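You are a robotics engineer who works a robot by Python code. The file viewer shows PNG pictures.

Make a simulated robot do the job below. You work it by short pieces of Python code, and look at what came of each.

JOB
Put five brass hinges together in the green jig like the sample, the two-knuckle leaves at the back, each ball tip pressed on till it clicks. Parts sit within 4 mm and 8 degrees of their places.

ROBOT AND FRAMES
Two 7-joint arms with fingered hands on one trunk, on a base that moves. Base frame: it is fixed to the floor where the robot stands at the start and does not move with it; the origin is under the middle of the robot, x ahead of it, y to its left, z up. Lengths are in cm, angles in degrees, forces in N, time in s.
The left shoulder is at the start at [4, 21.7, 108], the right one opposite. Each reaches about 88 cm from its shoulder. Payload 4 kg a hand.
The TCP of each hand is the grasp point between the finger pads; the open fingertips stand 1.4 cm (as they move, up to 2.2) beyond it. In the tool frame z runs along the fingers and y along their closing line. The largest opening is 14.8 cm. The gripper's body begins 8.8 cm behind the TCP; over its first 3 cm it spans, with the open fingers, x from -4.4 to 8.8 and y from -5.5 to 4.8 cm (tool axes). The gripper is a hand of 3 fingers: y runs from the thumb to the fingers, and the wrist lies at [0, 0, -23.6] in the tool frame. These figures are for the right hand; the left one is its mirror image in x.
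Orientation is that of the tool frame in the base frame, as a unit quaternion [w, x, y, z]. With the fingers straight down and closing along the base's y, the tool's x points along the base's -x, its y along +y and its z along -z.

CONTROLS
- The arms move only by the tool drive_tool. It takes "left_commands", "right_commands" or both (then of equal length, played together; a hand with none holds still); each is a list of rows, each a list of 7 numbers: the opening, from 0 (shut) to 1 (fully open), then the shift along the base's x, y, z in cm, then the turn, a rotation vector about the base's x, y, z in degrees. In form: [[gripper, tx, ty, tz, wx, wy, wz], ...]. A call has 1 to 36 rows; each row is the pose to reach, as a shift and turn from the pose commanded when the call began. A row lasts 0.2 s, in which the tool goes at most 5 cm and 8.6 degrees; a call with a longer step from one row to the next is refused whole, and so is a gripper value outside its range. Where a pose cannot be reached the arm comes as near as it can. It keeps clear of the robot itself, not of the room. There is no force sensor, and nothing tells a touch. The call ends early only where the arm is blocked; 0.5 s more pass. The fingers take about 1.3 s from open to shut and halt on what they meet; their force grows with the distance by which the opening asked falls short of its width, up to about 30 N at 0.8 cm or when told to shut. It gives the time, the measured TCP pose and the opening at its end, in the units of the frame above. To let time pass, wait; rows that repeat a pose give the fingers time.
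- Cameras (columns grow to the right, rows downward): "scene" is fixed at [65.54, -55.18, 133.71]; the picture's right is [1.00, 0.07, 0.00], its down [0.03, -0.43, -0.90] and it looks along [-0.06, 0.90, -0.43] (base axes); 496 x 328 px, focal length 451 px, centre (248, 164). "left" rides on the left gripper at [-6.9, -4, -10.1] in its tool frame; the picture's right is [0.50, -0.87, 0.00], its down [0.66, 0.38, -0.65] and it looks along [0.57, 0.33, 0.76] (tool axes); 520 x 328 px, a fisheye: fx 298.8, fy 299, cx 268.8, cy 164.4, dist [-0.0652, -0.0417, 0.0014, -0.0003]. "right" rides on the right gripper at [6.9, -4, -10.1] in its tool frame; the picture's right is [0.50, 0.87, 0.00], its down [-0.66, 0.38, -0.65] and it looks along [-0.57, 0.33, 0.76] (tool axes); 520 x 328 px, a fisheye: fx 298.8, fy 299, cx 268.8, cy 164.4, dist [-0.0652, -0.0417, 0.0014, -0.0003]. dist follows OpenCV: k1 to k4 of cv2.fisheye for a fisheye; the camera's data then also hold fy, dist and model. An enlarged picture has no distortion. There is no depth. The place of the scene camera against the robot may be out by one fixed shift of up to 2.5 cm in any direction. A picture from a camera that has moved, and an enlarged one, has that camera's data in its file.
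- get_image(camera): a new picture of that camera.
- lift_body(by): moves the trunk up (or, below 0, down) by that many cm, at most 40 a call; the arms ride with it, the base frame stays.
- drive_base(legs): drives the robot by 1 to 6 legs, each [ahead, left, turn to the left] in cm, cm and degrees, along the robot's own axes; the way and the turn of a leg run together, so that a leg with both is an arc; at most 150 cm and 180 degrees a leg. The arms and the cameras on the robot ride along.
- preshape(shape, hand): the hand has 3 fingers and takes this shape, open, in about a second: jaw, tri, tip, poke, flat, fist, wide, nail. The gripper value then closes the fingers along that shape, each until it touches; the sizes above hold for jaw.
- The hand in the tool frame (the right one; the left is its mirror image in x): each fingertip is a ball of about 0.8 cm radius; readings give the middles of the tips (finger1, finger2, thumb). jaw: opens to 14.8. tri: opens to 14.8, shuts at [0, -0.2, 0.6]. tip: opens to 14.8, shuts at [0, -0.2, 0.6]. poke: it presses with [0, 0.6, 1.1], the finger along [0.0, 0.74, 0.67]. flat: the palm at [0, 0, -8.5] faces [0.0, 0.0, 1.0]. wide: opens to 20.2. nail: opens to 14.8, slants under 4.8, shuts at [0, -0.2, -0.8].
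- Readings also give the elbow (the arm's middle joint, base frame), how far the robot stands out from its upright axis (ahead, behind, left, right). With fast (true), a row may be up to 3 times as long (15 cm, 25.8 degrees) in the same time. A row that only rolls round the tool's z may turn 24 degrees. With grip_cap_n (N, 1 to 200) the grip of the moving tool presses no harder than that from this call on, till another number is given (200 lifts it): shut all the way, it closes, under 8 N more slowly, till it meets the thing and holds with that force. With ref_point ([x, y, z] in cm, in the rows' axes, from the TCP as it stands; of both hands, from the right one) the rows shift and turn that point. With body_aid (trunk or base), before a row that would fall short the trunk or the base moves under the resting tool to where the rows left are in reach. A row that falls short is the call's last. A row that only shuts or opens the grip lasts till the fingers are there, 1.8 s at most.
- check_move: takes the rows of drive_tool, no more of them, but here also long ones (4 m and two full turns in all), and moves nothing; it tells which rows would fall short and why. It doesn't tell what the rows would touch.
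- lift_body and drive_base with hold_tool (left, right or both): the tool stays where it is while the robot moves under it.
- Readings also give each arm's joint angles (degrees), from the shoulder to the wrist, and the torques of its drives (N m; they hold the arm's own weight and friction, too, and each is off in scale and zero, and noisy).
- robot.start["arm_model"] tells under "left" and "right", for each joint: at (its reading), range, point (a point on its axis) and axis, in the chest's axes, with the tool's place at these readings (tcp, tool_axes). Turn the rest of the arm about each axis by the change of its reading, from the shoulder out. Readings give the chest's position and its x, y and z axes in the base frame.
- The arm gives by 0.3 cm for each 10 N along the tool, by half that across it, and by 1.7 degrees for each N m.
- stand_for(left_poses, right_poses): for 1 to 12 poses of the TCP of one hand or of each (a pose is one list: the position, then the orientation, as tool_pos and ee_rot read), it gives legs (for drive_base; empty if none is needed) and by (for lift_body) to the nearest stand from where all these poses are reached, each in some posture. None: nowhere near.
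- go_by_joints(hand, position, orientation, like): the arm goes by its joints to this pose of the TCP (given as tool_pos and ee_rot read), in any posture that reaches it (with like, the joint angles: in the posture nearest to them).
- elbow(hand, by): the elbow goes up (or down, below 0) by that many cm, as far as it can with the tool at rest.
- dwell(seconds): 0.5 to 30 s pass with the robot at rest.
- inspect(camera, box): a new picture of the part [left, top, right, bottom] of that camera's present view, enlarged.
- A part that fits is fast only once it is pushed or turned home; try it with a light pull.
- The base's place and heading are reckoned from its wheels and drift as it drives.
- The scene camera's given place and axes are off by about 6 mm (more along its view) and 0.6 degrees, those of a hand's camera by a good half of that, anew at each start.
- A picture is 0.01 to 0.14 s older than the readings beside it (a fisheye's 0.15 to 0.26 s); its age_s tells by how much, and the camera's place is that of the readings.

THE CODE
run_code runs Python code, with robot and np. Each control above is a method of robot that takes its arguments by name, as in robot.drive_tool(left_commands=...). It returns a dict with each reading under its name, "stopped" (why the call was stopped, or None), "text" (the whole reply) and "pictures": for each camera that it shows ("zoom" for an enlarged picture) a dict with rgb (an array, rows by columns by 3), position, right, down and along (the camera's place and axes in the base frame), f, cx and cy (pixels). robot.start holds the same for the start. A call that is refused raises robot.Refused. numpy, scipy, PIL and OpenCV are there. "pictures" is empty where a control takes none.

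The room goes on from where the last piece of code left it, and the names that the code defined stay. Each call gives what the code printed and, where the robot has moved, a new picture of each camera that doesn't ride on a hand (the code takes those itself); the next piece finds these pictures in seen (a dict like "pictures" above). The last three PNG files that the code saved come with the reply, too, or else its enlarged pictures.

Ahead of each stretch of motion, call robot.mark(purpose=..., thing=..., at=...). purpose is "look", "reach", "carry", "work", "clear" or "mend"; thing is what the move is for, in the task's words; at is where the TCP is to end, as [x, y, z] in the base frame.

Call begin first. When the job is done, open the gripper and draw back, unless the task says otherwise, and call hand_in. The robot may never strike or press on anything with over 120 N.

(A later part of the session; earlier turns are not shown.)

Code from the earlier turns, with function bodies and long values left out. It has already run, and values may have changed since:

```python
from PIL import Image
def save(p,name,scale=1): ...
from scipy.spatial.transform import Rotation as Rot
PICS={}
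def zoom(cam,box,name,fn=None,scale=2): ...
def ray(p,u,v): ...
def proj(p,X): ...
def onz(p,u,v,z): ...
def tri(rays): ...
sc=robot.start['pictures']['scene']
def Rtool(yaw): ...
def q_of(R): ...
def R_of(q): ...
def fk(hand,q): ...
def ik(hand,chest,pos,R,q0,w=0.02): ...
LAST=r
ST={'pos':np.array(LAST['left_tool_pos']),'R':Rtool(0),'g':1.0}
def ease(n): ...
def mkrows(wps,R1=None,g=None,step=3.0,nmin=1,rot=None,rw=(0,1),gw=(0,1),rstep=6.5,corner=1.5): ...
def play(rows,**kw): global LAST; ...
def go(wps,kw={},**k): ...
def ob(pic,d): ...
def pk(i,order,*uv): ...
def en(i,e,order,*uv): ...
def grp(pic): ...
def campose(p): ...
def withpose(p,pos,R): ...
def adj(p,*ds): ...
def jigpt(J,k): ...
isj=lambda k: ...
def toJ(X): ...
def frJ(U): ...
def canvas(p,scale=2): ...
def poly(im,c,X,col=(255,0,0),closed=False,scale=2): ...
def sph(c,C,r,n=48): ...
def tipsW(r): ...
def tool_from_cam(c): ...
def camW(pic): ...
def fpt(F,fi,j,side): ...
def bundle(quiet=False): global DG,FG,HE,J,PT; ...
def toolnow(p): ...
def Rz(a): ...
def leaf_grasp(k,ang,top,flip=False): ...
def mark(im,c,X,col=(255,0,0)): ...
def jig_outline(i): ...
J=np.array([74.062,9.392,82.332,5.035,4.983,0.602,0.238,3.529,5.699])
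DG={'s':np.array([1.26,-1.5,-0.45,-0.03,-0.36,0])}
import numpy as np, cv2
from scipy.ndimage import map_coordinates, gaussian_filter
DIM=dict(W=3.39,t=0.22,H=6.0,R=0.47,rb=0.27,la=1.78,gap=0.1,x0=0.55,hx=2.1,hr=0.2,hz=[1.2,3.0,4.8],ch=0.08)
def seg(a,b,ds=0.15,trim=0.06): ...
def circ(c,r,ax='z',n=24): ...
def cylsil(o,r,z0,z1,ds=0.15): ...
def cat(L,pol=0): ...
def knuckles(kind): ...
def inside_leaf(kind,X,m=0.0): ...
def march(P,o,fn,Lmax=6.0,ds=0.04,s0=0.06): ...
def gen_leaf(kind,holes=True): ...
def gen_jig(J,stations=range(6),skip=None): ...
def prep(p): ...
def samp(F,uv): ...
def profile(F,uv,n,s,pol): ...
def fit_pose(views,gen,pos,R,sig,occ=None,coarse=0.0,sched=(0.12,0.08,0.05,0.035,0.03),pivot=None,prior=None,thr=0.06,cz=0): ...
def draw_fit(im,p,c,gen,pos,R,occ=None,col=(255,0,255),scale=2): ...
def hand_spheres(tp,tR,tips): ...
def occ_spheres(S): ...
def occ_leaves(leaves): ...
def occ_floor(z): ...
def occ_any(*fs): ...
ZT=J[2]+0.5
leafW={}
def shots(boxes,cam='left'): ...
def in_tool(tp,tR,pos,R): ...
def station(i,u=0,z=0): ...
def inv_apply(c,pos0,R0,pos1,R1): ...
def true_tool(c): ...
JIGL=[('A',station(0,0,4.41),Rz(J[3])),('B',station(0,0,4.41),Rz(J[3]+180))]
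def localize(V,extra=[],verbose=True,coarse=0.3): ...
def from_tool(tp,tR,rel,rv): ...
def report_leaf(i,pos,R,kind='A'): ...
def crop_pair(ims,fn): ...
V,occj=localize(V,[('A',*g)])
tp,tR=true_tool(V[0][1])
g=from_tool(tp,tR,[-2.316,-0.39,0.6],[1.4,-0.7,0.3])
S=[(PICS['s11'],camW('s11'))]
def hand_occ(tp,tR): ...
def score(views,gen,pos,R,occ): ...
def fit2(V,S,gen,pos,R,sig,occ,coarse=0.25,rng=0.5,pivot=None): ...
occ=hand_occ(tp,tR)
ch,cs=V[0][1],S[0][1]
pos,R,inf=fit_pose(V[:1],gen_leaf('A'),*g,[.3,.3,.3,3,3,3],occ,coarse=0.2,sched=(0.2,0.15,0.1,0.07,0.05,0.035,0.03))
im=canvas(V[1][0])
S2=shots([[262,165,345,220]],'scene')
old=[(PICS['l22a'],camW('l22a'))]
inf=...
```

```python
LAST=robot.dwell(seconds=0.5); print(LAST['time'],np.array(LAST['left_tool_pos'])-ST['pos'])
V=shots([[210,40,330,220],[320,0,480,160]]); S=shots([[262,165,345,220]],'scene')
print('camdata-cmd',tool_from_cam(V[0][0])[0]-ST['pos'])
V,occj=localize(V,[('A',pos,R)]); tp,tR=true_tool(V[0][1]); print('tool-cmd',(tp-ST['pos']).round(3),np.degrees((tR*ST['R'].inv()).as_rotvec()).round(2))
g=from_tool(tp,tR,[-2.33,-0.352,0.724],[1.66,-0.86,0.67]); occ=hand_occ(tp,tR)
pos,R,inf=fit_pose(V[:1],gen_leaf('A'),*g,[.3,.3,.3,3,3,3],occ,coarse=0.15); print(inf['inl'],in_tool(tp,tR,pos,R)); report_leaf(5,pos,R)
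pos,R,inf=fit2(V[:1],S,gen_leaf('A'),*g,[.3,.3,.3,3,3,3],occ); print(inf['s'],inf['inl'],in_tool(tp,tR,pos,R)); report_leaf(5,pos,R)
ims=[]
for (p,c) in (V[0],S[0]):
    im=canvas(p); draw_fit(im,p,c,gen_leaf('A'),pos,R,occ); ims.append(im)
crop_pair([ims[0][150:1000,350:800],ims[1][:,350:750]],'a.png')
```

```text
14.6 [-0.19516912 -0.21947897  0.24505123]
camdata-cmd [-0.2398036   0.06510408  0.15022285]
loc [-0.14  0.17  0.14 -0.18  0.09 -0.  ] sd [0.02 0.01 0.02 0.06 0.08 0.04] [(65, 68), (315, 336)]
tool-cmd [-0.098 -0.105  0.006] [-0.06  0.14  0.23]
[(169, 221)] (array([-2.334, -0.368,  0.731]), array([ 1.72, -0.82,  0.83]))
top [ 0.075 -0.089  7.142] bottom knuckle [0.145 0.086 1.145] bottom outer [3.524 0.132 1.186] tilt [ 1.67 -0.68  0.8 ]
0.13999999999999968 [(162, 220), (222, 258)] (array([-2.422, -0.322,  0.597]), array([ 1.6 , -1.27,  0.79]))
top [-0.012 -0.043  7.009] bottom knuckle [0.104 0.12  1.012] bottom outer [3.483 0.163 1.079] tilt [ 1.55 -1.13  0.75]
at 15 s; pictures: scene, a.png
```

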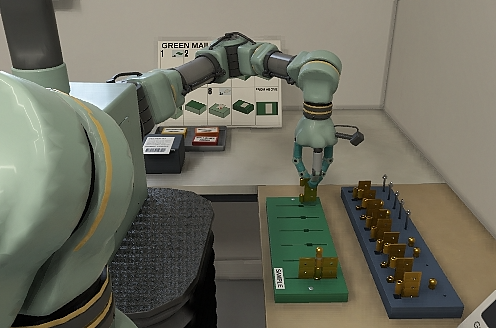

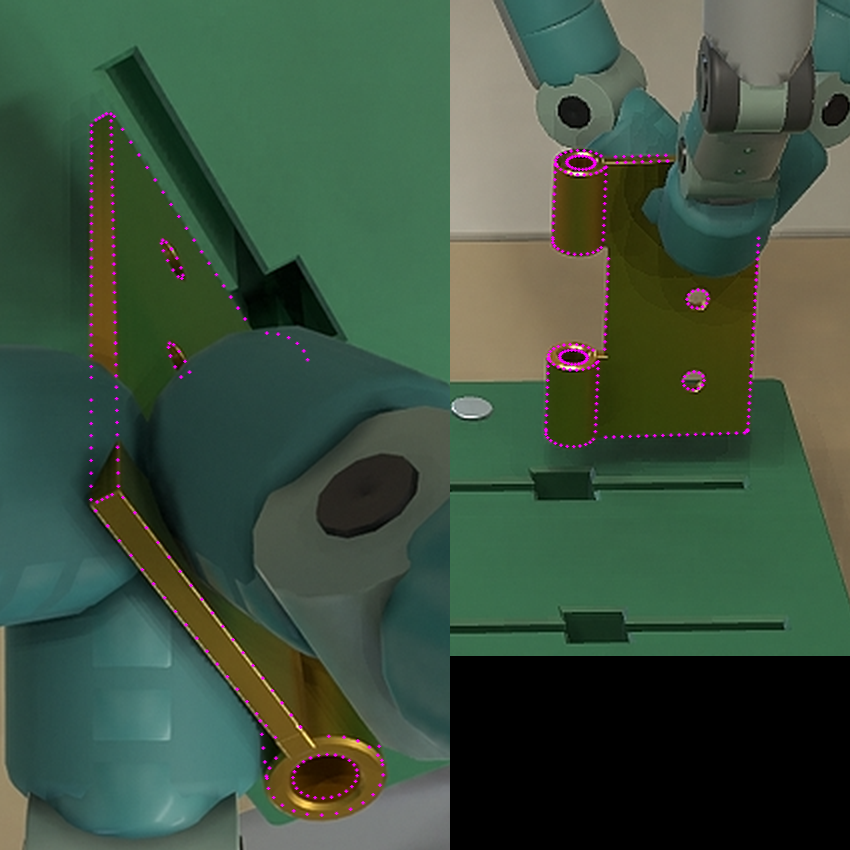

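```python
DIM.update(W=3.405,R=0.475)
def ease(n,k0=None,k1=None):
    if n<=2: return np.arange(1,n+1)/n
    k0=min(n/2,3.0) if k0 is None else k0; k1=min(n/2,4.5) if k1 is None else k1
    t=np.linspace(0,n,n*50+1); v=np.minimum(np.sin(np.pi/2*np.clip(t/k0,0,1))**2,np.sin(np.pi/2*np.clip((n-t)/k1,0,1))**2)
    s_=np.r_[0,np.cumsum((v[1:]+v[:-1])/2)]; return (s_/s_[-1])[50::50]
def mkrows(wps,R1=None,g=None,step=3.5,nmin=1,rot=None,rw=(0,1),gw=(0,1),corner=1.5,k1=None,k0=None):
    P=[ST['pos']]+[np.array(w,float) for w in wps]; Q=[P[0]]
    for i in range(1,len(P)-1):
        a,b,c=P[i-1],P[i],P[i+1]; la,lc=np.linalg.norm(b-a),np.linalg.norm(c-b)
        cr=corner[i-1] if np.ndim(corner) else corner
        ra,rc=min(cr,la*0.5),min(cr,lc*0.5)
        A=b+(a-b)*ra/max(la,1e-9);C=b+(c-b)*rc/max(lc,1e-9)
        for t in np.linspace(0,1,8): Q.append((1-t)**2*A+2*t*(1-t)*b+t*t*C)
    Q.append(P[-1]);Q=np.array(Q)
    sl=np.r_[0,np.cumsum(np.linalg.norm(np.diff(Q,axis=0),axis=1))]
    if rot is None: rot=np.zeros(3) if R1 is None else np.degrees((R1*ST['R'].inv()).as_rotvec())
    rot=np.array(rot,float); g1=ST['g'] if g is None else g
    for n in range(nmin,37):
        e=ease(n,k0,k1); t=np.arange(1,n+1)/n
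        i0=int(round(rw[0]*n)); i1=max(i0+1,int(round(rw[1]*n)))
        fr=np.r_[np.zeros(i0),ease(i1-i0,min((i1-i0)/2,2),min((i1-i0)/2,2.5)),np.ones(n-i1)]
        if np.diff(np.r_[0,e]).max()*sl[-1]<=step and np.diff(np.r_[0,fr]).max()*np.linalg.norm(rot)<=8.4: break
    rows=[]
    for k in range(n):
        p=np.array([np.interp(e[k]*sl[-1],sl,Q[:,j]) for j in range(3)]) if sl[-1]>1e-6 else P[-1]
        fg=np.clip((t[k]-gw[0])/(gw[1]-gw[0]),0,1)
        rows.append([ST['g']+(g1-ST['g'])*fg,*(p-ST['pos']),*(rot*fr[k])])
    return [[float(x) for x in r_] for r_ in rows]
def cmd_for(tp,pos,R,pos1,R1):
    """commanded pose that takes a held part from (pos,R) to (pos1,R1); tp is the true TCP now"""
    D=R1*R.inv(); return ST['pos']+(pos1+D.apply(tp-pos)-tp), D*ST['R']
def measure_held(i,kind,g_rel,boxes,sbox,extra=[],fn='a.png',floor=False,verbose=True):
    global tp,tR,pos,R,V,S
    V=shots(boxes); S=shots([sbox],'scene') if sbox else []
    tp,tR=true_tool(V[0][1]); g=from_tool(tp,tR,*g_rel)
    V,occj=localize(V,extra+[(kind,*g)]); tp,tR=true_tool(V[0][1]); print('tool-cmd',(tp-ST['pos']).round(3),np.degrees((tR*ST['R'].inv()).as_rotvec()).round(2))
    g=from_tool(tp,tR,*g_rel); occ=occ_any(hand_occ(tp,tR),occ_floor(J[2]),occ_leaves(JIGL+extra))
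    pos,R,inf=fit2(V[:1],S,gen_leaf(kind),*g,[.2,.2,.2,2,2,2],occ,coarse=0.15,rng=0.3); rel=in_tool(tp,tR,pos,R); print(round(inf.get('s',0),2),inf['inl'],rel); report_leaf(i,pos,R,kind)
    ims=[]
    for (p,c) in V[:1]+S:
        im=canvas(p); draw_fit(im,p,c,gen_leaf(kind),pos,R,occ); draw_fit(im,p,c,gen_jig(J),J[:3],Rz(J[3]),occj,(255,255,0))
        uv=proj(c,pos+R.apply([[x,0,z] for x in(-0.5,3.4) for z in(0,-7)]))*2
        a=np.maximum(uv.min(0)-90,0).astype(int);b=(uv.max(0)+90).astype(int); ims.append(im[a[1]:b[1],a[0]:b[0]])
    crop_pair(ims,fn); return rel
def sbox_at(X,w=83):
    u,v=proj(adj(sc,DG['s']),X)[0]; return [int(u-w/2),int(v-w/3),int(u-w/2)+w,int(v-w/3)+int(w*55/83)]
HB=[[210,40,330,220],[320,0,480,160]]
rel=in_tool(tp,tR,pos,R)
cp,cR=cmd_for(tp,pos,R,station(5,0,6.3),Rz(J[3]))
robot.mark(purpose='carry',thing='two-knuckle leaf',at=(cp-[0,0,1.9]).tolist())
r=go([cp],R1=cR,nmin=4)
rel=measure_held(5,'A',rel,HB,sbox_at(station(5,1,3)))
```

```text
t=15.7 stop=None cmd=[74.28 34.79 87.8 ] read-cmd=[-0.17 -0.03  0.16] rot=[ 0.12 -0.13  0.08] w=0.3 q=[ 102   67  -98  116 -118  110  -72]
loc [-0.07  0.12  0.02 -0.13  0.01  0.04] sd [0.02 0.01 0.02 0.06 0.08 0.04] [(59, 68), (314, 336)]
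tool-cmd [-0.067 -0.072  0.004] [ 0.1  -0.2   0.04]
0.14 [(116, 219), (223, 260)] (array([-2.434, -0.29 ,  0.517]), array([ 1.48, -1.45,  0.43]))
top [0.016 0.067 6.203] bottom knuckle [0.072 0.068 0.203] bottom outer [3.477 0.035 0.235] tilt [ 0.01 -0.54 -0.54]
at 16 s; pictures: scene, a.png
```

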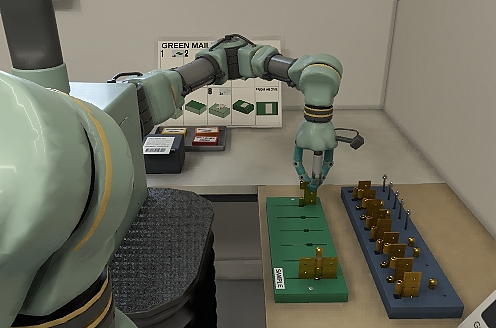

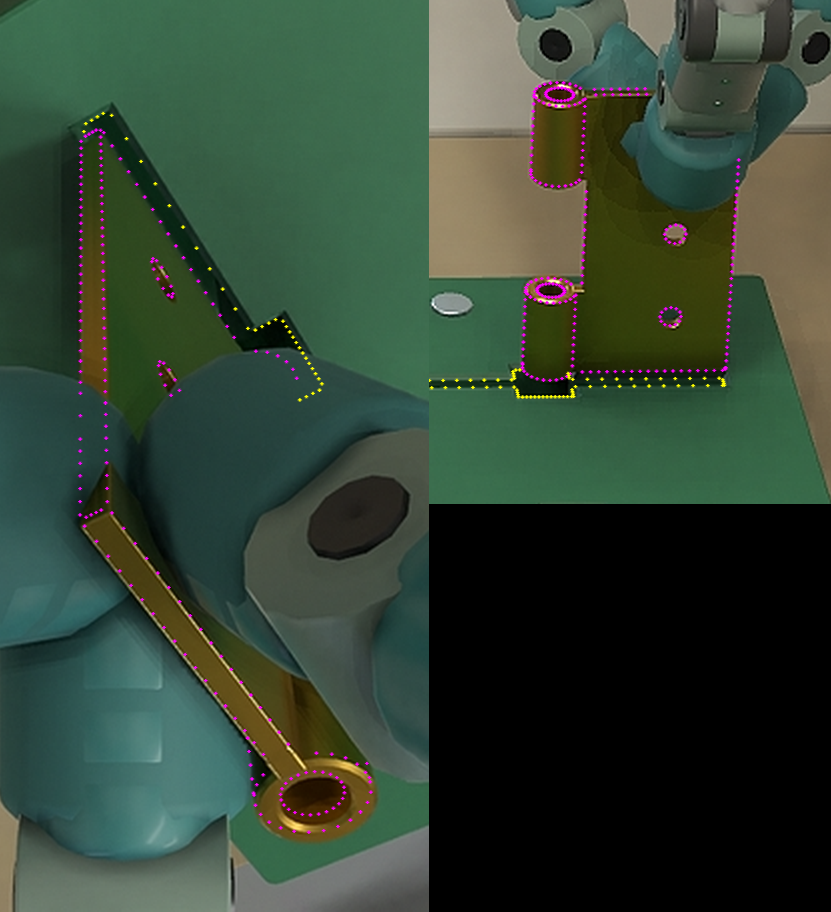

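```python
LAST=robot.dwell(seconds=0.5)
rel=measure_held(5,'A',([-2.422,-0.322,0.597],[1.6,-1.27,0.79]),HB,sbox_at(station(5,1,3)))
p1,R1_,inf=fit_pose(V[:1],gen_leaf('A'),pos,R,[.3,.3,.3,3,3,3],hand_occ(tp,tR),coarse=0.15,cz=0.2); print(inf['inl'],in_tool(tp,tR,p1,R1_)); report_leaf(5,p1,R1_)
p1,R1_,inf=fit_pose(S,gen_leaf('A'),pos,R,[.3,.02,.3,.3,3,.3],hand_occ(tp,tR)); print(inf['inl'],in_tool(tp,tR,p1,R1_)); report_leaf(5,p1,R1_)
```

```text
loc [-0.08  0.14  0.11 -0.14  0.01  0.01] sd [0.02 0.01 0.02 0.07 0.08 0.04] [(53, 66), (312, 336)]
tool-cmd [-0.06  -0.097 -0.094] [ 0.12 -0.18  0.09]
0.1 [(146, 220), (228, 260)] (array([-2.427, -0.319,  0.599]), array([ 1.57, -1.26,  0.74]))
top [0.029 0.011 6.187] bottom knuckle [0.063 0.024 0.187] bottom outer [3.468 0.013 0.207] tilt [ 0.12 -0.33 -0.19]
[(137, 221)] (array([-2.367, -0.346,  0.696]), array([ 1.6 , -1.16,  0.59]))
top [ 0.09  -0.014  6.284] bottom knuckle [0.115 0.002 0.284] bottom outer [ 3.519 -0.019  0.298] tilt [ 0.15 -0.23 -0.34]
[(238, 260)] (array([-2.424, -0.318,  0.586]), array([ 1.85, -1.25,  0.72]))
top [0.032 0.012 6.174] bottom knuckle [0.066 0.054 0.174] bottom outer [3.471 0.041 0.193] tilt [ 0.4  -0.32 -0.21]
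at 16 s; pictures: scene, a.png
```

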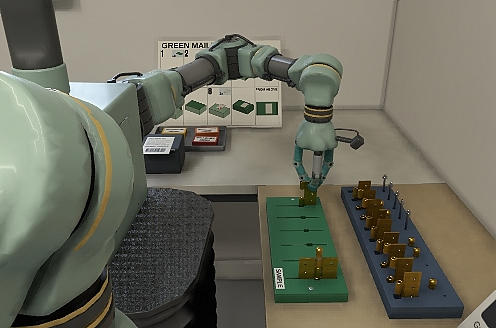

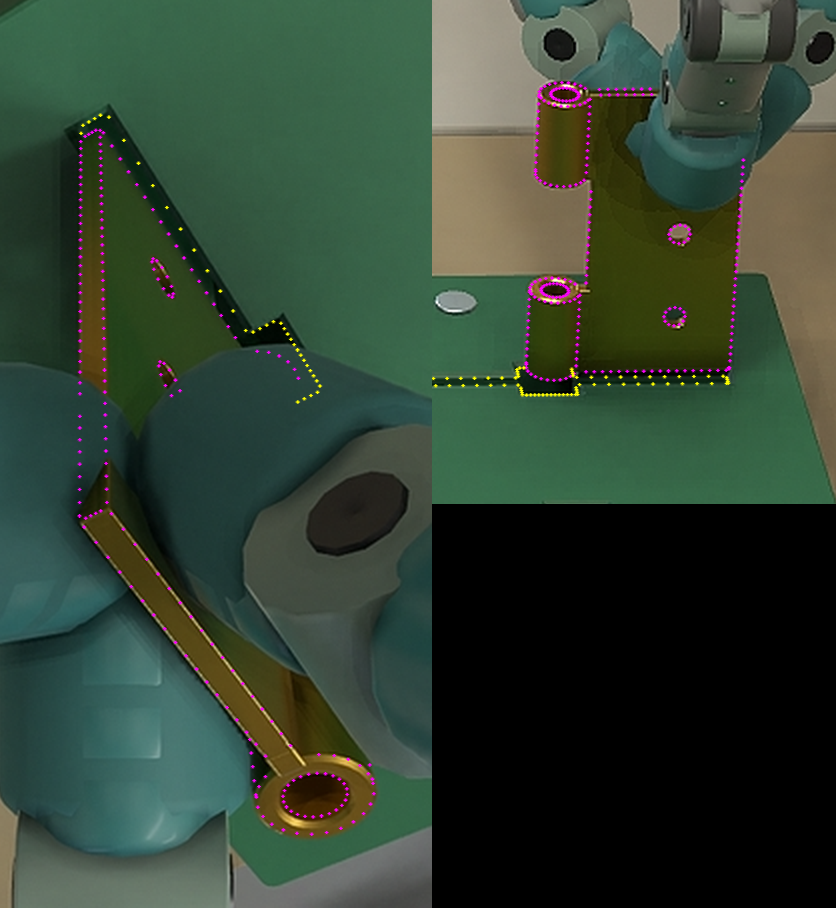

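```python
def settle():
    global LAST
    LAST=robot.dwell(seconds=0.5)
cp0,cR=cmd_for(tp,pos,R,station(5,0,6.0),Rz(J[3])); cp,_=cmd_for(tp,pos,R,station(5,0,4.43),Rz(J[3]))
robot.mark(purpose='carry',thing='two-knuckle leaf',at=cp.tolist())
r=go([cp0,cp],R1=cR,nmin=7,rw=(0,0.4),corner=0.15); settle()
rel=measure_held(5,'A',rel,HB,sbox_at(station(5,1,3)))
```

```text
t=17.8 stop=None cmd=[74.25 34.79 86.03] read-cmd=[-0.22 -0.12  0.24] rot=[ 0.13  0.24 -0.  ] w=0.3 q=[  99   67  -98  116 -119  108  -71]
loc [-0.1   0.08  0.17 -0.11  0.03  0.02] sd [0.01 0.01 0.02 0.08 0.08 0.04] [(20, 28), (268, 289)]
tool-cmd [-0.137 -0.087 -0.027] [ 0.16  0.03 -0.1 ]
0.06 [(86, 160), (167, 188)] (array([-2.42 , -0.334,  0.62 ]), array([ 2.04, -1.22,  0.64]))
top [-0.067  0.01   4.527] bottom knuckle [-0.091  0.064 -1.473] bottom outer [ 3.314  0.047 -1.487] tilt [ 0.51  0.23 -0.29]
at 18 s; pictures: scene, a.png
```

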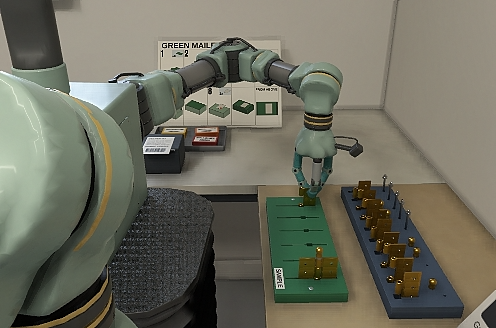

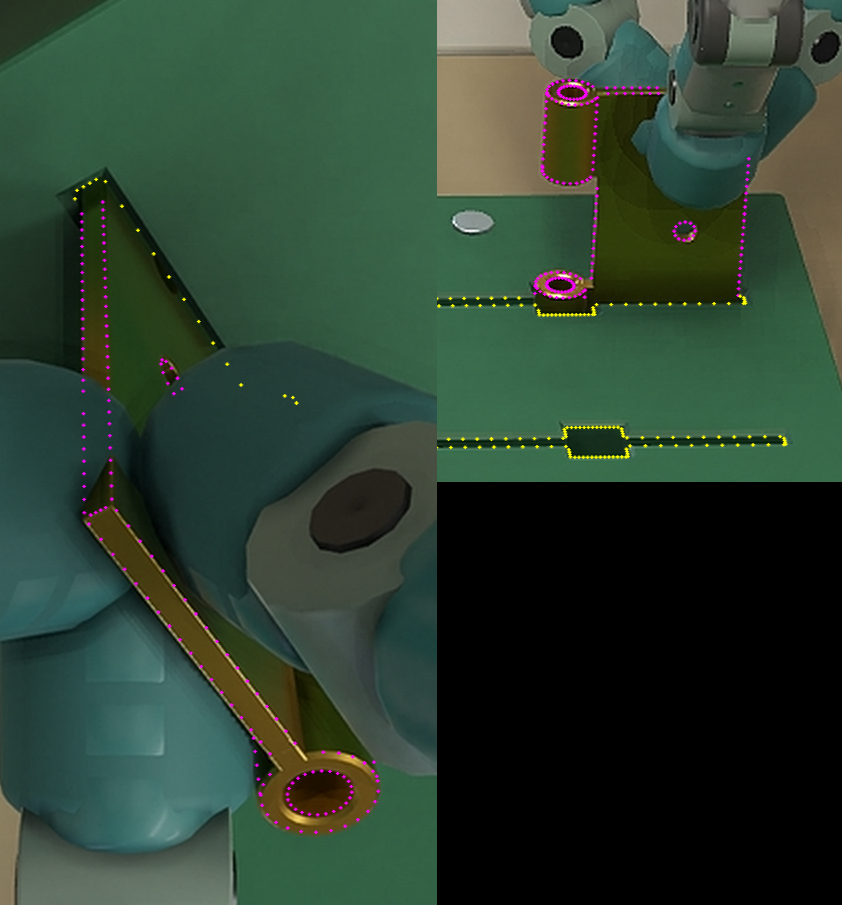

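```python
XK=2.2;YP=0.32;GO=0.17
OFF=np.array([-0.15,-0.05,0.0])
def release(thing,g=GO):
    robot.mark(purpose='clear',thing=thing,at=(ST['pos']+[0,0,4]).tolist())
    return play([[g,0,0,0,0,0,0]])
def yaw_of(R): 
    x=(R*Rtool(0).inv()).apply([1,0,0]); return np.degrees(np.arctan2(x[1],x[0]))
def turn_to(yaw_target):
    """rotation vector for a turn to the given tool yaw (kept between -90 and 270)"""
    y0=(yaw_of(ST['R'])+90)%360-90; D=Rtool(yaw_target)*ST['R'].inv(); rv=np.degrees(D.as_rotvec())
    if abs(yaw_target-y0)>90 and np.sign(rv[2])!=np.sign(yaw_target-y0):
        a=np.linalg.norm(rv); rv=rv/a*(a-360)
    return rv
def to_leaf(i,thing):
    kind,k,Rl=leafW[i]; ang=np.degrees(Rl.as_rotvec()[2]); flip=kind=='B'
    G=leaf_grasp(k,ang,87.47,flip); H=G-OFF+[0,0,2.3]; P0=ST['pos'].copy()
    robot.mark(purpose='reach',thing=thing,at=G.tolist())
    zt=92.5
    r=go([[P0[0],P0[1],zt],[H[0],H[1],zt],H],rot=turn_to(ang+(180 if flip else 0)),rw=(0.12,0.95),corner=2.5,step=2.5,g=GO); settle()
def look_leaf(i,fn='a.png',closed=False):
    global tp,tR,pos,R,V
    kind,k,Rl=leafW[i]
    V=shots([[185,40,355,210]]); tp,tR=true_tool(V[0][1])
    occ=occ_any(hand_occ(tp,tR),occ_floor(ZT))
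    pos,R,inf=fit_pose(V,gen_leaf(kind),k,Rl,[.3,.3,.06,1.5,1.5,2],occ,coarse=0.4,sched=(0.15,0.1,0.07,0.05,0.035,0.03))
    print('leaf',inf['x'].round(2),inf['inl'],in_tool(tp,tR,pos,R),'camdata-cmd',(tp-ST['pos']).round(2))
    p,c=V[0]; im=canvas(p); draw_fit(im,p,c,gen_leaf(kind),pos,R,occ); Image.fromarray(im).resize((700,700),Image.LANCZOS).save(fn)
leafW[8]=('B',leafW[8][1]+[0,0.06,0],Rz(6.5))
release('two-knuckle leaf')
to_leaf(8,'one-knuckle leaf')
look_leaf(8)
S=shots([sbox_at(station(5,1,3))],'scene'); p1,R1_,inf=fit_pose(S,gen_leaf('A'),station(5,0,4.41),Rz(J[3]),[.2,.03,.2,.5,2,.5],occ_floor(J[2]),coarse=0.1); print(inf['inl']); report_leaf(5,p1,R1_); save(S[0][0],'b.png',2)
```

```text
t=19.7 stop=None cmd=[74.25 34.79 86.03] read-cmd=[-0.23 -0.14  0.24] rot=[0.14 0.01 0.  ] w=2.45 q=[  99   67  -98  116 -119  107  -71]
t=25.5 stop=None cmd=[86.53 37.05 89.47] read-cmd=[-0.09 -0.23  0.32] rot=[-0.11 -0.12  0.15] w=2.53 q=[  88   53  -76   86 -138  128   84]
leaf [ 0.03  0.05  0.04 -2.47  0.16 -1.81] [(153, 201)] (array([ 2.248, -0.406, -1.989]), array([ -0.96,  -3.63, 178.29])) camdata-cmd [-0.07 -0.08  0.04]
[(222, 233)]
top [-0.058  0.007  4.424] bottom knuckle [-0.053  0.062 -1.576] bottom outer [ 3.352  0.045 -1.573] tilt [ 0.53 -0.04 -0.28]
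at 26 s; pictures: scene, a.png, b.png
```

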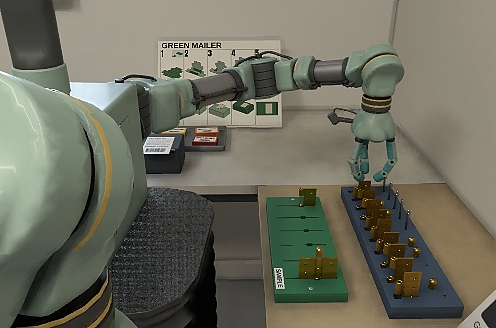

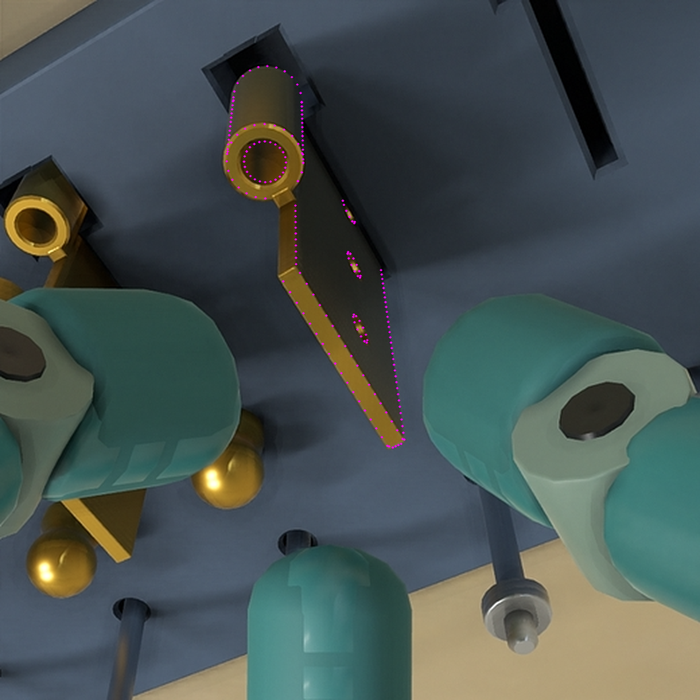

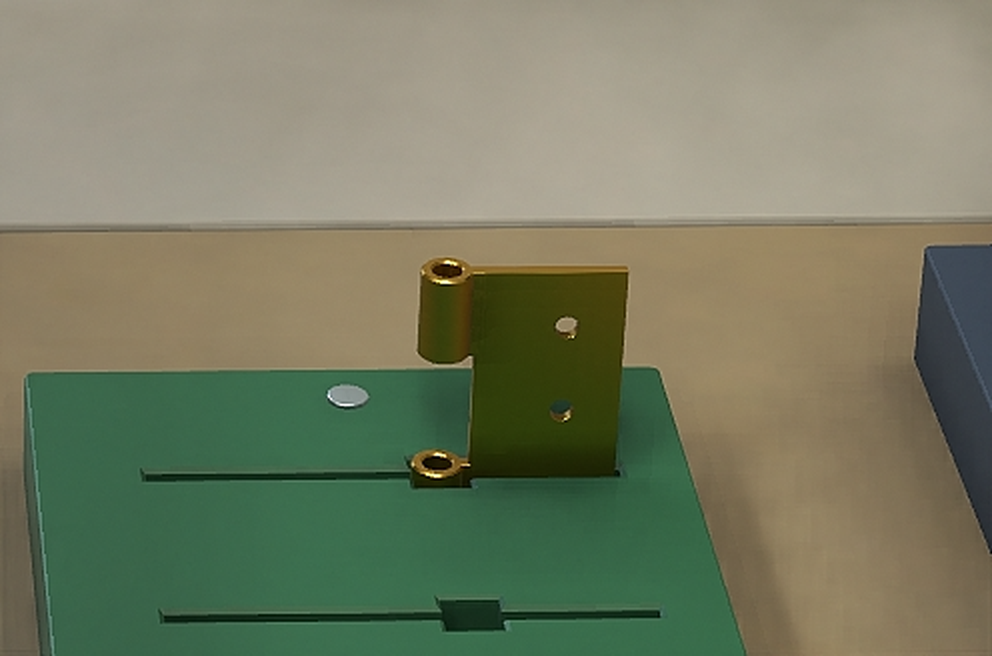

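```python
def grab_leaf(i,thing,fn='a.png'):
    global tp,tR,pos,R,V
    kind=leafW[i][0]; flip=kind=='B'
    ang=yaw_of(R*Rtool(0)); Rg=Rtool(ang+(180 if flip else 0))
    G=pos+R.apply([XK,0,-0.9])+Rz(ang).apply([0,YP*(-1 if flip else 1),0.6])
    d=G-tp; cR=Rg*tR.inv()*ST['R']; cp=ST['pos']+d
    robot.mark(purpose='reach',thing=thing,at=cp.tolist())
    rows=mkrows([cp+[0,0,1.6],cp],R1=cR,nmin=5,rw=(0,0.6),corner=0.4,k1=1.5)
    rows.append([0.0,*rows[-1][1:]])
    r=play(rows,grip_cap_n=15); print(r['left_fingertips'],r['left_elbow'])
    g0=(G,Rg,pos,R)
    V=shots([[185,40,355,230]]); tp,tR=true_tool(V[0][1]); occ=occ_any(hand_occ(tp,tR),occ_floor(ZT))
    rel0=in_tool(G,Rg,pos,R); g=from_tool(tp,tR,rel0[0]+[0,0,0.2],rel0[1])
    pos,R,inf=fit_pose(V,gen_leaf(kind),*g,[.3,.3,.15,2,2,2],occ,coarse=0.25,sched=(0.15,0.1,0.07,0.05,0.035,0.03))
    rel=in_tool(tp,tR,pos,R); print('held',inf['x'].round(2),inf['inl'],rel)
    p,c=V[0]; im=canvas(p); draw_fit(im,p,c,gen_leaf(kind),pos,R,occ); Image.fromarray(im).resize((700,700),Image.LANCZOS).save(fn)
    return rel
rel=grab_leaf(8,'one-knuckle leaf')
```

```text
t=28.7 stop=None cmd=[86.47 37.02 87.16] read-cmd=[-0.2  -0.12  0.13] rot=[ 0.01 -0.07  0.12] w=0.07 q=[  85   53  -75   87 -138  124   84]
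[[-0.67, 0.47, 0.55], [0.59, 0.52, 0.56], [-0.02, -1.01, 0.62]] [61.29, 49.42, 106.41]
held [-0.21  0.18  0.23 -1.22 -1.06 -0.44] [(132, 163)] (array([ 2.385, -0.556,  0.75 ]), array([  0.85,  -5.87, 179.45]))
at 29 s; pictures: scene, a.png
```

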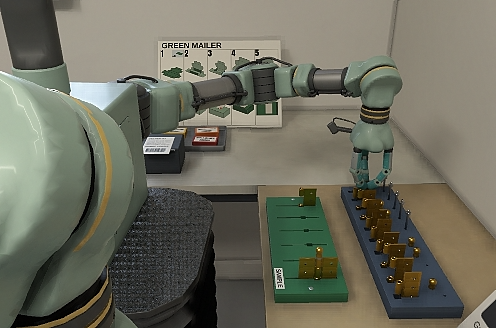

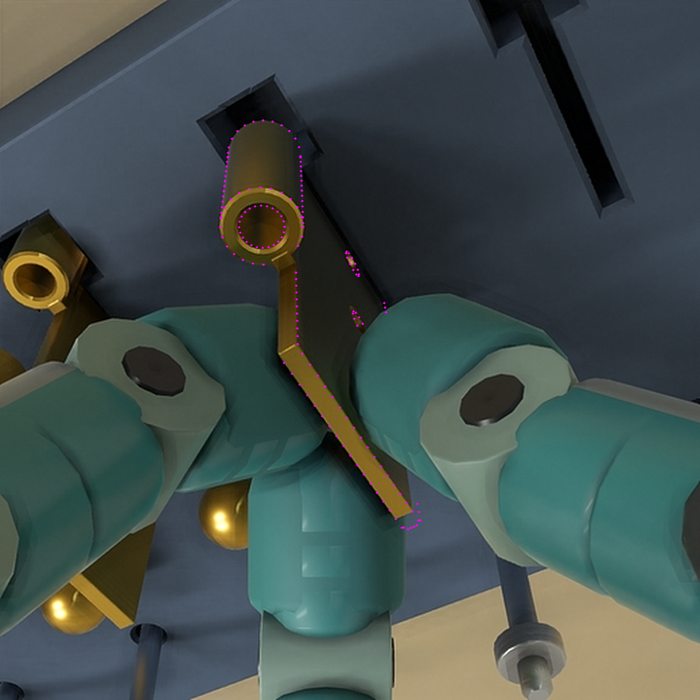

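```python
def tool_for(rel,pos1,R1):
    F=R1*Rot.from_rotvec(np.radians(rel[1])).inv(); return pos1-F.apply(rel[0]),F*Rtool(0)
def turn_toR(Rt):
    y0=(yaw_of(ST['R'])+90)%360-90; y1=(yaw_of(Rt)+90)%360-90; rv=np.degrees((Rt*ST['R'].inv()).as_rotvec())
    if abs(y1-y0)>90 and np.sign(rv[2])!=np.sign(y1-y0):
        a=np.linalg.norm(rv); rv=rv/a*(a-360)
    return rv
UB=-1.6; OFFJ=np.array([-0.1,-0.09,-0.02])
def carry_leaf(i,kind,rel,thing):
    Rl=Rz(J[3]+(180 if kind=='B' else 0)); T,Rt=tool_for(rel,station(i,UB if kind=='B' else 0,7.0),Rl)
    H=T-OFFJ; P0=ST['pos'].copy(); zt=P0[2]+6.8
    robot.mark(purpose='carry',thing=thing,at=(H-[0,0,2.6]).tolist())
    rv=turn_toR(Rt); big=np.linalg.norm(rv)>45
    r=go([[P0[0],P0[1],zt],[H[0],H[1],zt],H],rot=rv,rw=(0.16,0.9) if big else (0.25,0.9),corner=[3.0,2.5],step=2.6,k0=4); settle(); print(r['left_fingertips'],r['left_elbow'])
rel=(rel[0]+[-0.09,0.05,-0.13],rel[1])
carry_leaf(5,'B',rel,'one-knuckle leaf')
placedA={5:('A',station(5,-0.055,4.42),Rz(J[3]))}
HBB=[[200,20,340,220],[320,0,480,160]]
rel=measure_held(5,'B',rel,HBB,sbox_at(station(5,-1,3)),extra=[placedA[5]])
save(V[0][0],'b.png',2)
```

```text
t=35.4 stop=None cmd=[67.99 34.4  88.51] read-cmd=[-0.2  -0.16  0.3 ] rot=[0.03 0.37 0.21] w=0.01 q=[ 100   76  -92  130 -118  111  -66]
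[[-0.62, 0.38, 0.49], [0.44, 0.52, 0.46], [-0.04, -0.79, 0.61]] [48.75, 56.34, 110.09]
loc [-0.2   0.11  0.12 -0.05 -0.02  0.05] sd [0.02 0.01 0.02 0.07 0.12 0.06] [(66, 67), (164, 185)]
tool-cmd [-0.072 -0.169 -0.041] [0.13 0.41 0.27]
0.22 [(145, 184), (221, 248)] (array([ 2.217, -0.309,  0.449]), array([ -1.63,  -4.36, 178.78]))
top [-1.652  0.112  6.778] bottom knuckle [-1.526  0.03   0.78 ] bottom outer [-4.93   0.053  0.708] tilt [-0.78 -1.21 -0.39]
at 36 s; pictures: scene, a.png, b.png
```

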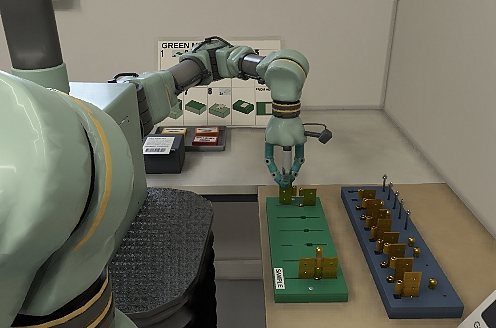

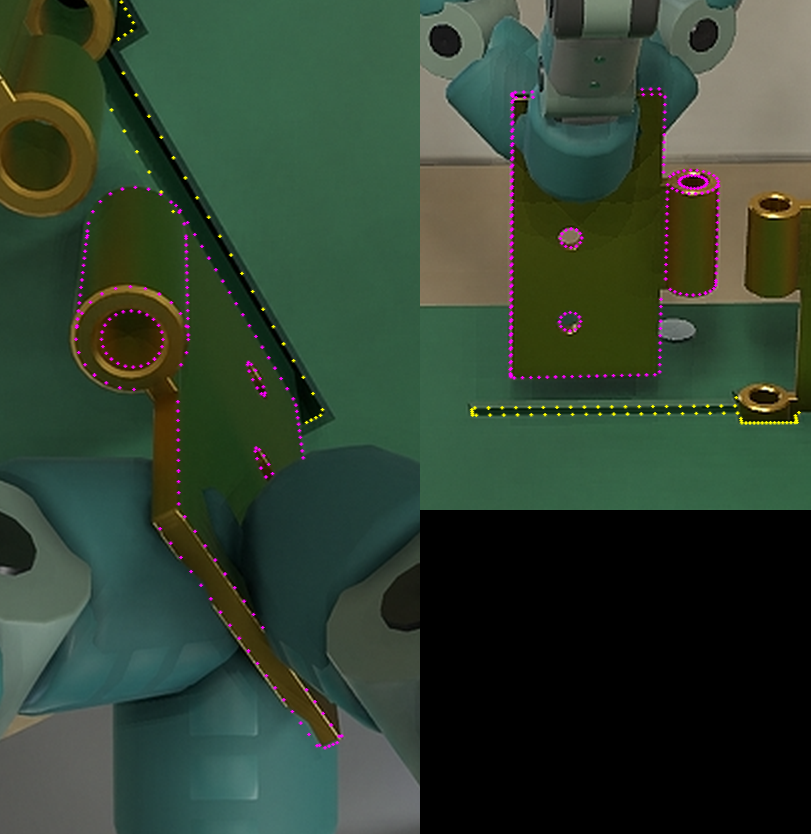

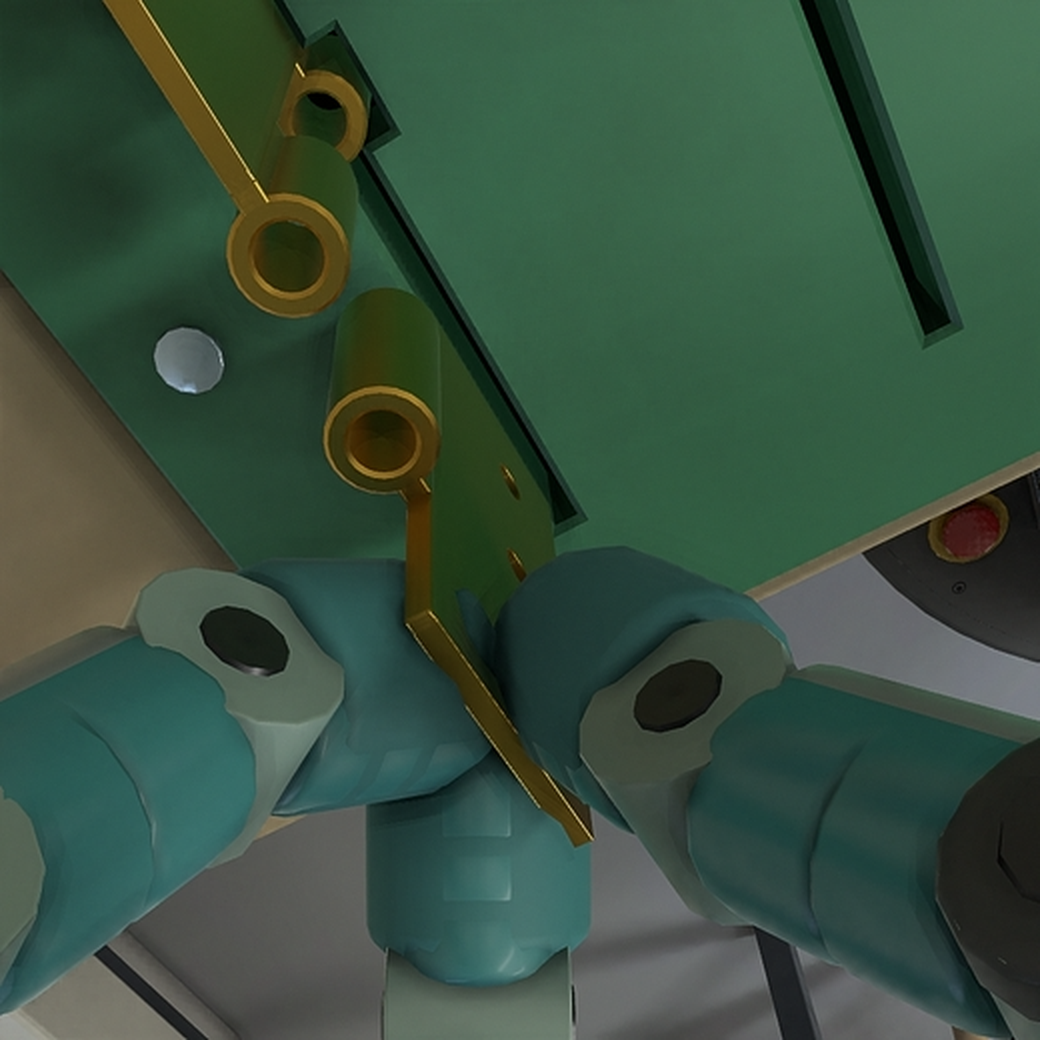

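```python
RB=Rz(J[3]+180)
cp0,cR=cmd_for(tp,pos,R,station(5,UB,6.3),RB); cp,_=cmd_for(tp,pos,R,station(5,UB,4.45),RB)
robot.mark(purpose='carry',thing='one-knuckle leaf',at=cp.tolist())
r=go([cp0,cp],R1=cR,nmin=8,rw=(0,0.35),corner=0.2); settle()
rel=measure_held(5,'B',rel,HBB,sbox_at(station(5,-1,3)),extra=[placedA[5]])
```

```text
t=37.8 stop=None cmd=[68.04 34.28 86.23] read-cmd=[-0.29 -0.17  0.15] rot=[-0.23  0.16  0.37] w=0.01 q=[  96   75  -93  130 -119  108  -64]
loc [-0.04  0.31  0.17 -0.07  0.05  0.03] sd [0.02 0.01 0.03 0.1  0.13 0.07] [(35, 49), (142, 180)]
tool-cmd [-0.266 -0.151 -0.034] [-0.09  0.12  0.36]
0.18 [(104, 147), (106, 191)] (array([ 2.324, -0.39 ,  0.661]), array([ -1.3 ,  -5.08, 178.92]))
top [-1.682 -0.027  4.683] bottom knuckle [-1.677 -0.004 -1.317] bottom outer [-5.082 -0.018 -1.319] tilt [ 0.22 -0.04  0.23]
at 38 s; pictures: scene, a.png
```

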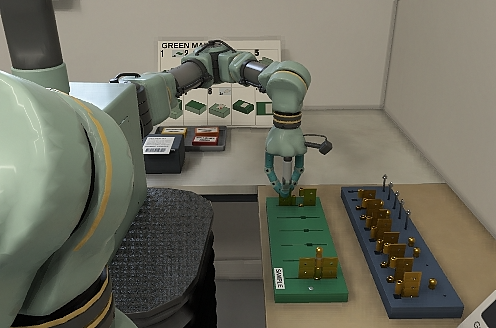

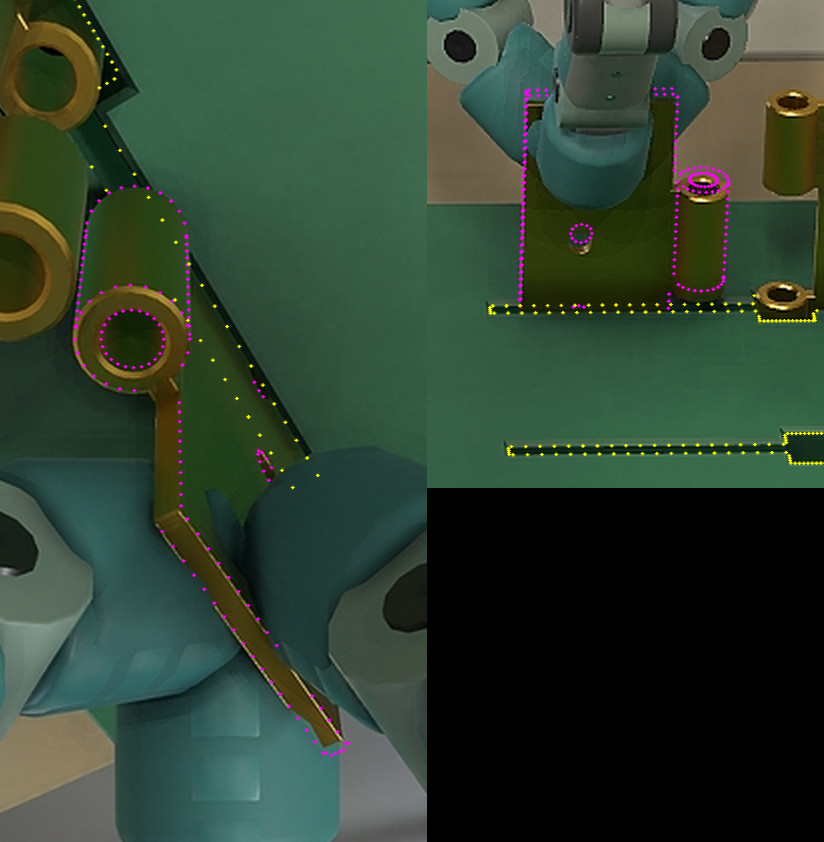

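```python
def prepj(p):
    if '_j' not in p:
        im=p['rgb'].astype(np.float32); r_,g_,b_=im[...,0],im[...,1],im[...,2]
        m=(g_>1.35*r_)&(g_>1.18*b_)&(g_>45); top=np.median(g_[m]) if m.sum()>500 else 110
        wt=gaussian_filter(m.astype(np.float32),25); loc=(gaussian_filter(g_*m,25)+top*0.02)/(wt+0.02)
        f=gaussian_filter(np.clip(g_/loc,0.42,0.85),0.7)*1.5; p['_j']=np.stack([f,f,f],-1)
    return p['_j']
def localize(V,extra=[],verbose=True,coarse=0.3,guess=None):
    V0=V
    if guess is not None:
        tp,tR=true_tool(V[0][1]); V=[(p,withpose(c,c['position']+guess-tp,campose(c)[1])) for p,c in V]
    tp,tR=true_tool(V[0][1]); occ=occ_any(hand_occ(tp,tR),occ_leaves(JIGL+extra))
    Vj=[({'rgb':p['rgb'],'_f':prepj(p)},c) for p,c in V]
    pos,R,inf=fit_pose(Vj,gen_jig(J),J[:3],Rz(J[3]),[.25,.25,.12,.1,.1,.1],occ,coarse=coarse,pivot=tp)
    V2=[(p,inv_apply(c,J[:3],Rz(J[3]),pos,R)) for p,c in V]
    if verbose: print('loc',inf['x'].round(2),'sd',inf['sd'].round(2),inf['inl'])
    return V2,occ
def show(views,items,fn,ctr,pad=90,occj=None):
    ims=[]
    for (p,c) in views:
        im=canvas(p)
        for gen,ps,Rr_,occ,col in items: draw_fit(im,p,c,gen,ps,Rr_,occ,col)
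        uv=proj(c,ctr)*2; a=np.maximum(uv.min(0)-pad,0).astype(int);b=np.maximum(uv.max(0)+pad,a+10).astype(int); ims.append(im[a[1]:b[1],a[0]:b[0]])
    crop_pair([i for i in ims if i.size],fn)
def measure_held(i,kind,g_rel,boxes,sbox,extra=[],fn='a.png',first=False):
    global tp,tR,pos,R,V,S
    V=shots(boxes); S=shots([sbox],'scene') if sbox else []
    tp=ST['pos']+OFFJ; tR=true_tool(V[0][1])[1]; g=from_tool(tp,tR,*g_rel)
    V,occj=localize(V,extra+[(kind,*g)],guess=tp); tp,tR=true_tool(V[0][1]); print('tool-cmd',(tp-ST['pos']).round(3),np.degrees((tR*ST['R'].inv()).as_rotvec()).round(2))
    g=from_tool(tp,tR,*g_rel); occ=occ_any(hand_occ(tp,tR),occ_floor(J[2]),occ_leaves(JIGL+extra)); gen=gen_leaf(kind)
    cands=[fit_pose(V[:1]+S,gen,*g,[.1,.1,.1,1.5,1.5,1.5],occ,sched=(0.1,0.07,0.05,0.035,0.03)),fit2(V[:1],S,gen,*g,[.2,.2,.1,2,2,2],occ,coarse=0.25 if first else 0.12,rng=0.4)]
    sc_=[score(V[:1]+S,gen,c_[0],c_[1],occ) for c_ in cands]; pos,R,inf=cands[int(np.argmax(sc_))]
    rel=in_tool(tp,tR,pos,R); print(np.round(sc_,3),inf['inl'],rel); report_leaf(i,pos,R,kind)
    show(V[:1]+S,[(gen,pos,R,occ,(255,0,255)),(gen_jig(J),J[:3],Rz(J[3]),occj,(255,255,0))],fn,pos+R.apply([[x,0,z] for x in((-0.5,3.4) if kind=='A' else (-2,3.4)) for z in(0,-6)]))
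    return rel
rel=measure_held(5,'B',([2.217,-0.309,0.449],[-1.63,-4.36,178.78]),HBB,sbox_at(station(5,-1,3)),extra=[placedA[5]])
```

```text
loc [ 0.05  0.05  0.02 -0.06 -0.    0.05] sd [0.01 0.01 0.02 0.07 0.09 0.06] [(40, 61), (152, 185)]
tool-cmd [-0.151 -0.142 -0.036] [-0.1   0.17  0.34]
[0.617 0.617] [(103, 131), (165, 182)] (array([ 2.213, -0.302,  0.428]), array([ -1.77,  -4.22, 178.72]))
top [-1.681  0.045  4.443] bottom knuckle [-1.649  0.009 -1.556] bottom outer [-5.054  0.009 -1.575] tilt [-0.34 -0.31  0.  ]
at 38 s; pictures: a.png
```

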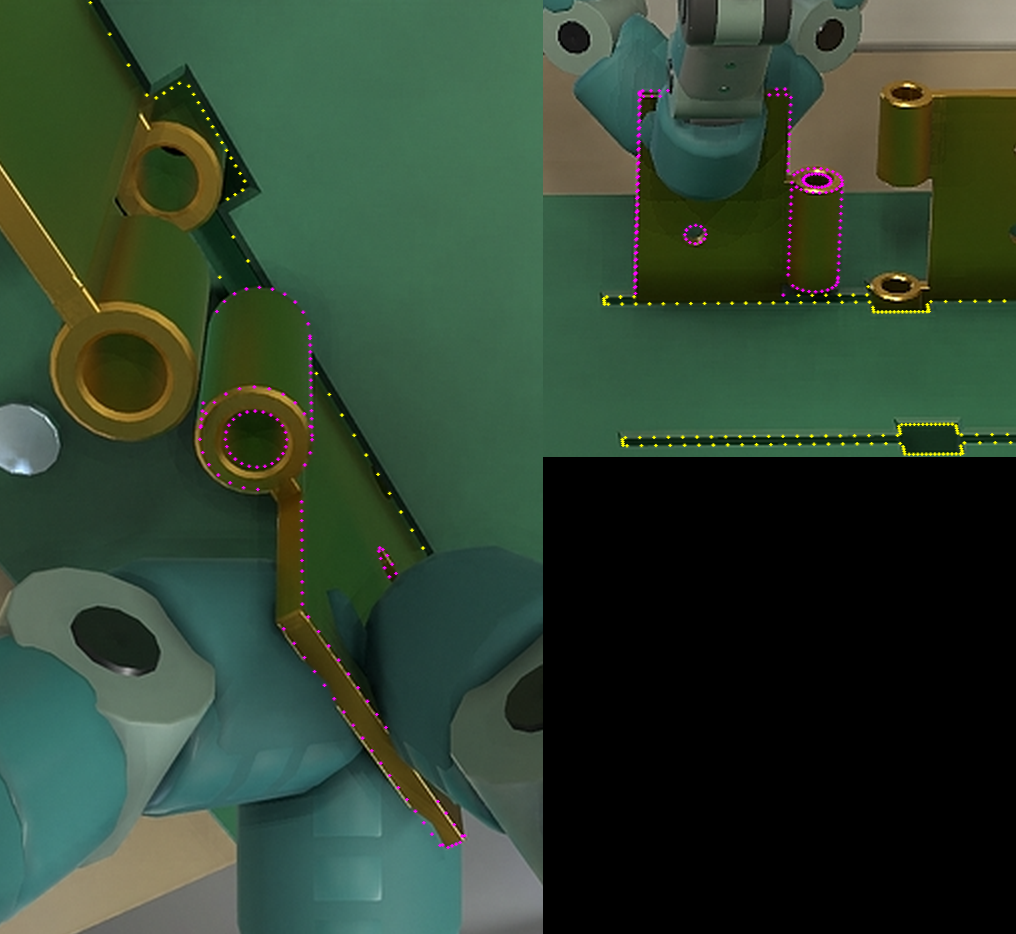

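```python
cp,cR=cmd_for(tp,pos,R,station(5,-0.04,4.44)+Rz(J[3]).apply([0,0.02,0]),RB)
robot.mark(purpose='work',thing='one-knuckle leaf',at=cp.tolist())
r=go([cp],nmin=7); settle()
rel=measure_held(5,'B',rel,HBB,sbox_at(station(5,-1,3)),extra=[placedA[5]])
def fit_placed(i,kind,p0,R0,extra=[],floor=True):
    occ=occ_any(hand_occ(tp,tR),occ_floor(J[2]),occ_leaves(JIGL+extra))
    p1,R1_,inf=fit_pose(V[:1]+S,gen_leaf(kind),p0,R0,[.1,.1,.05,1,1,1],occ,sched=(0.1,0.07,0.05,0.035,0.03)); print(kind,inf['inl'],end=' '); report_leaf(i,p1,R1_,kind); return (kind,p1,R1_)
placedA[5]=fit_placed(5,*placedA[5],extra=[('B',pos,R)])
save(S[0][0],'b.png',2)
```

```text
t=39.7 stop=None cmd=[69.67 34.4  86.24] read-cmd=[-0.33 -0.08  0.24] rot=[-0.35  0.27  0.37] w=0.01 q=[  96   74  -93  126 -119  108  -66]
loc [ 0.02  0.01  0.07 -0.06  0.03  0.04] sd [0.01 0.   0.02 0.07 0.08 0.05] [(62, 98), (210, 252)]
tool-cmd [-0.118 -0.097 -0.093] [-0.24  0.18  0.26]
[0.645 0.642] [(51, 69), (100, 117)] (array([ 2.226, -0.302,  0.435]), array([ -1.7 ,  -3.09, 178.73]))
top [0.007 0.063 4.403] bottom knuckle [ 0.033 -0.063 -1.596] bottom outer [-3.372 -0.059 -1.611] tilt [-1.2  -0.25 -0.08]
A [(147, 179), (155, 165)] top [-4.700e-02  1.000e-03  4.416e+00] bottom knuckle [-0.059 -0.011 -1.584] bottom outer [ 3.346 -0.011 -1.591] tilt [-0.11  0.11 -0.  ]
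at 40 s; pictures: scene, a.png, b.png
```

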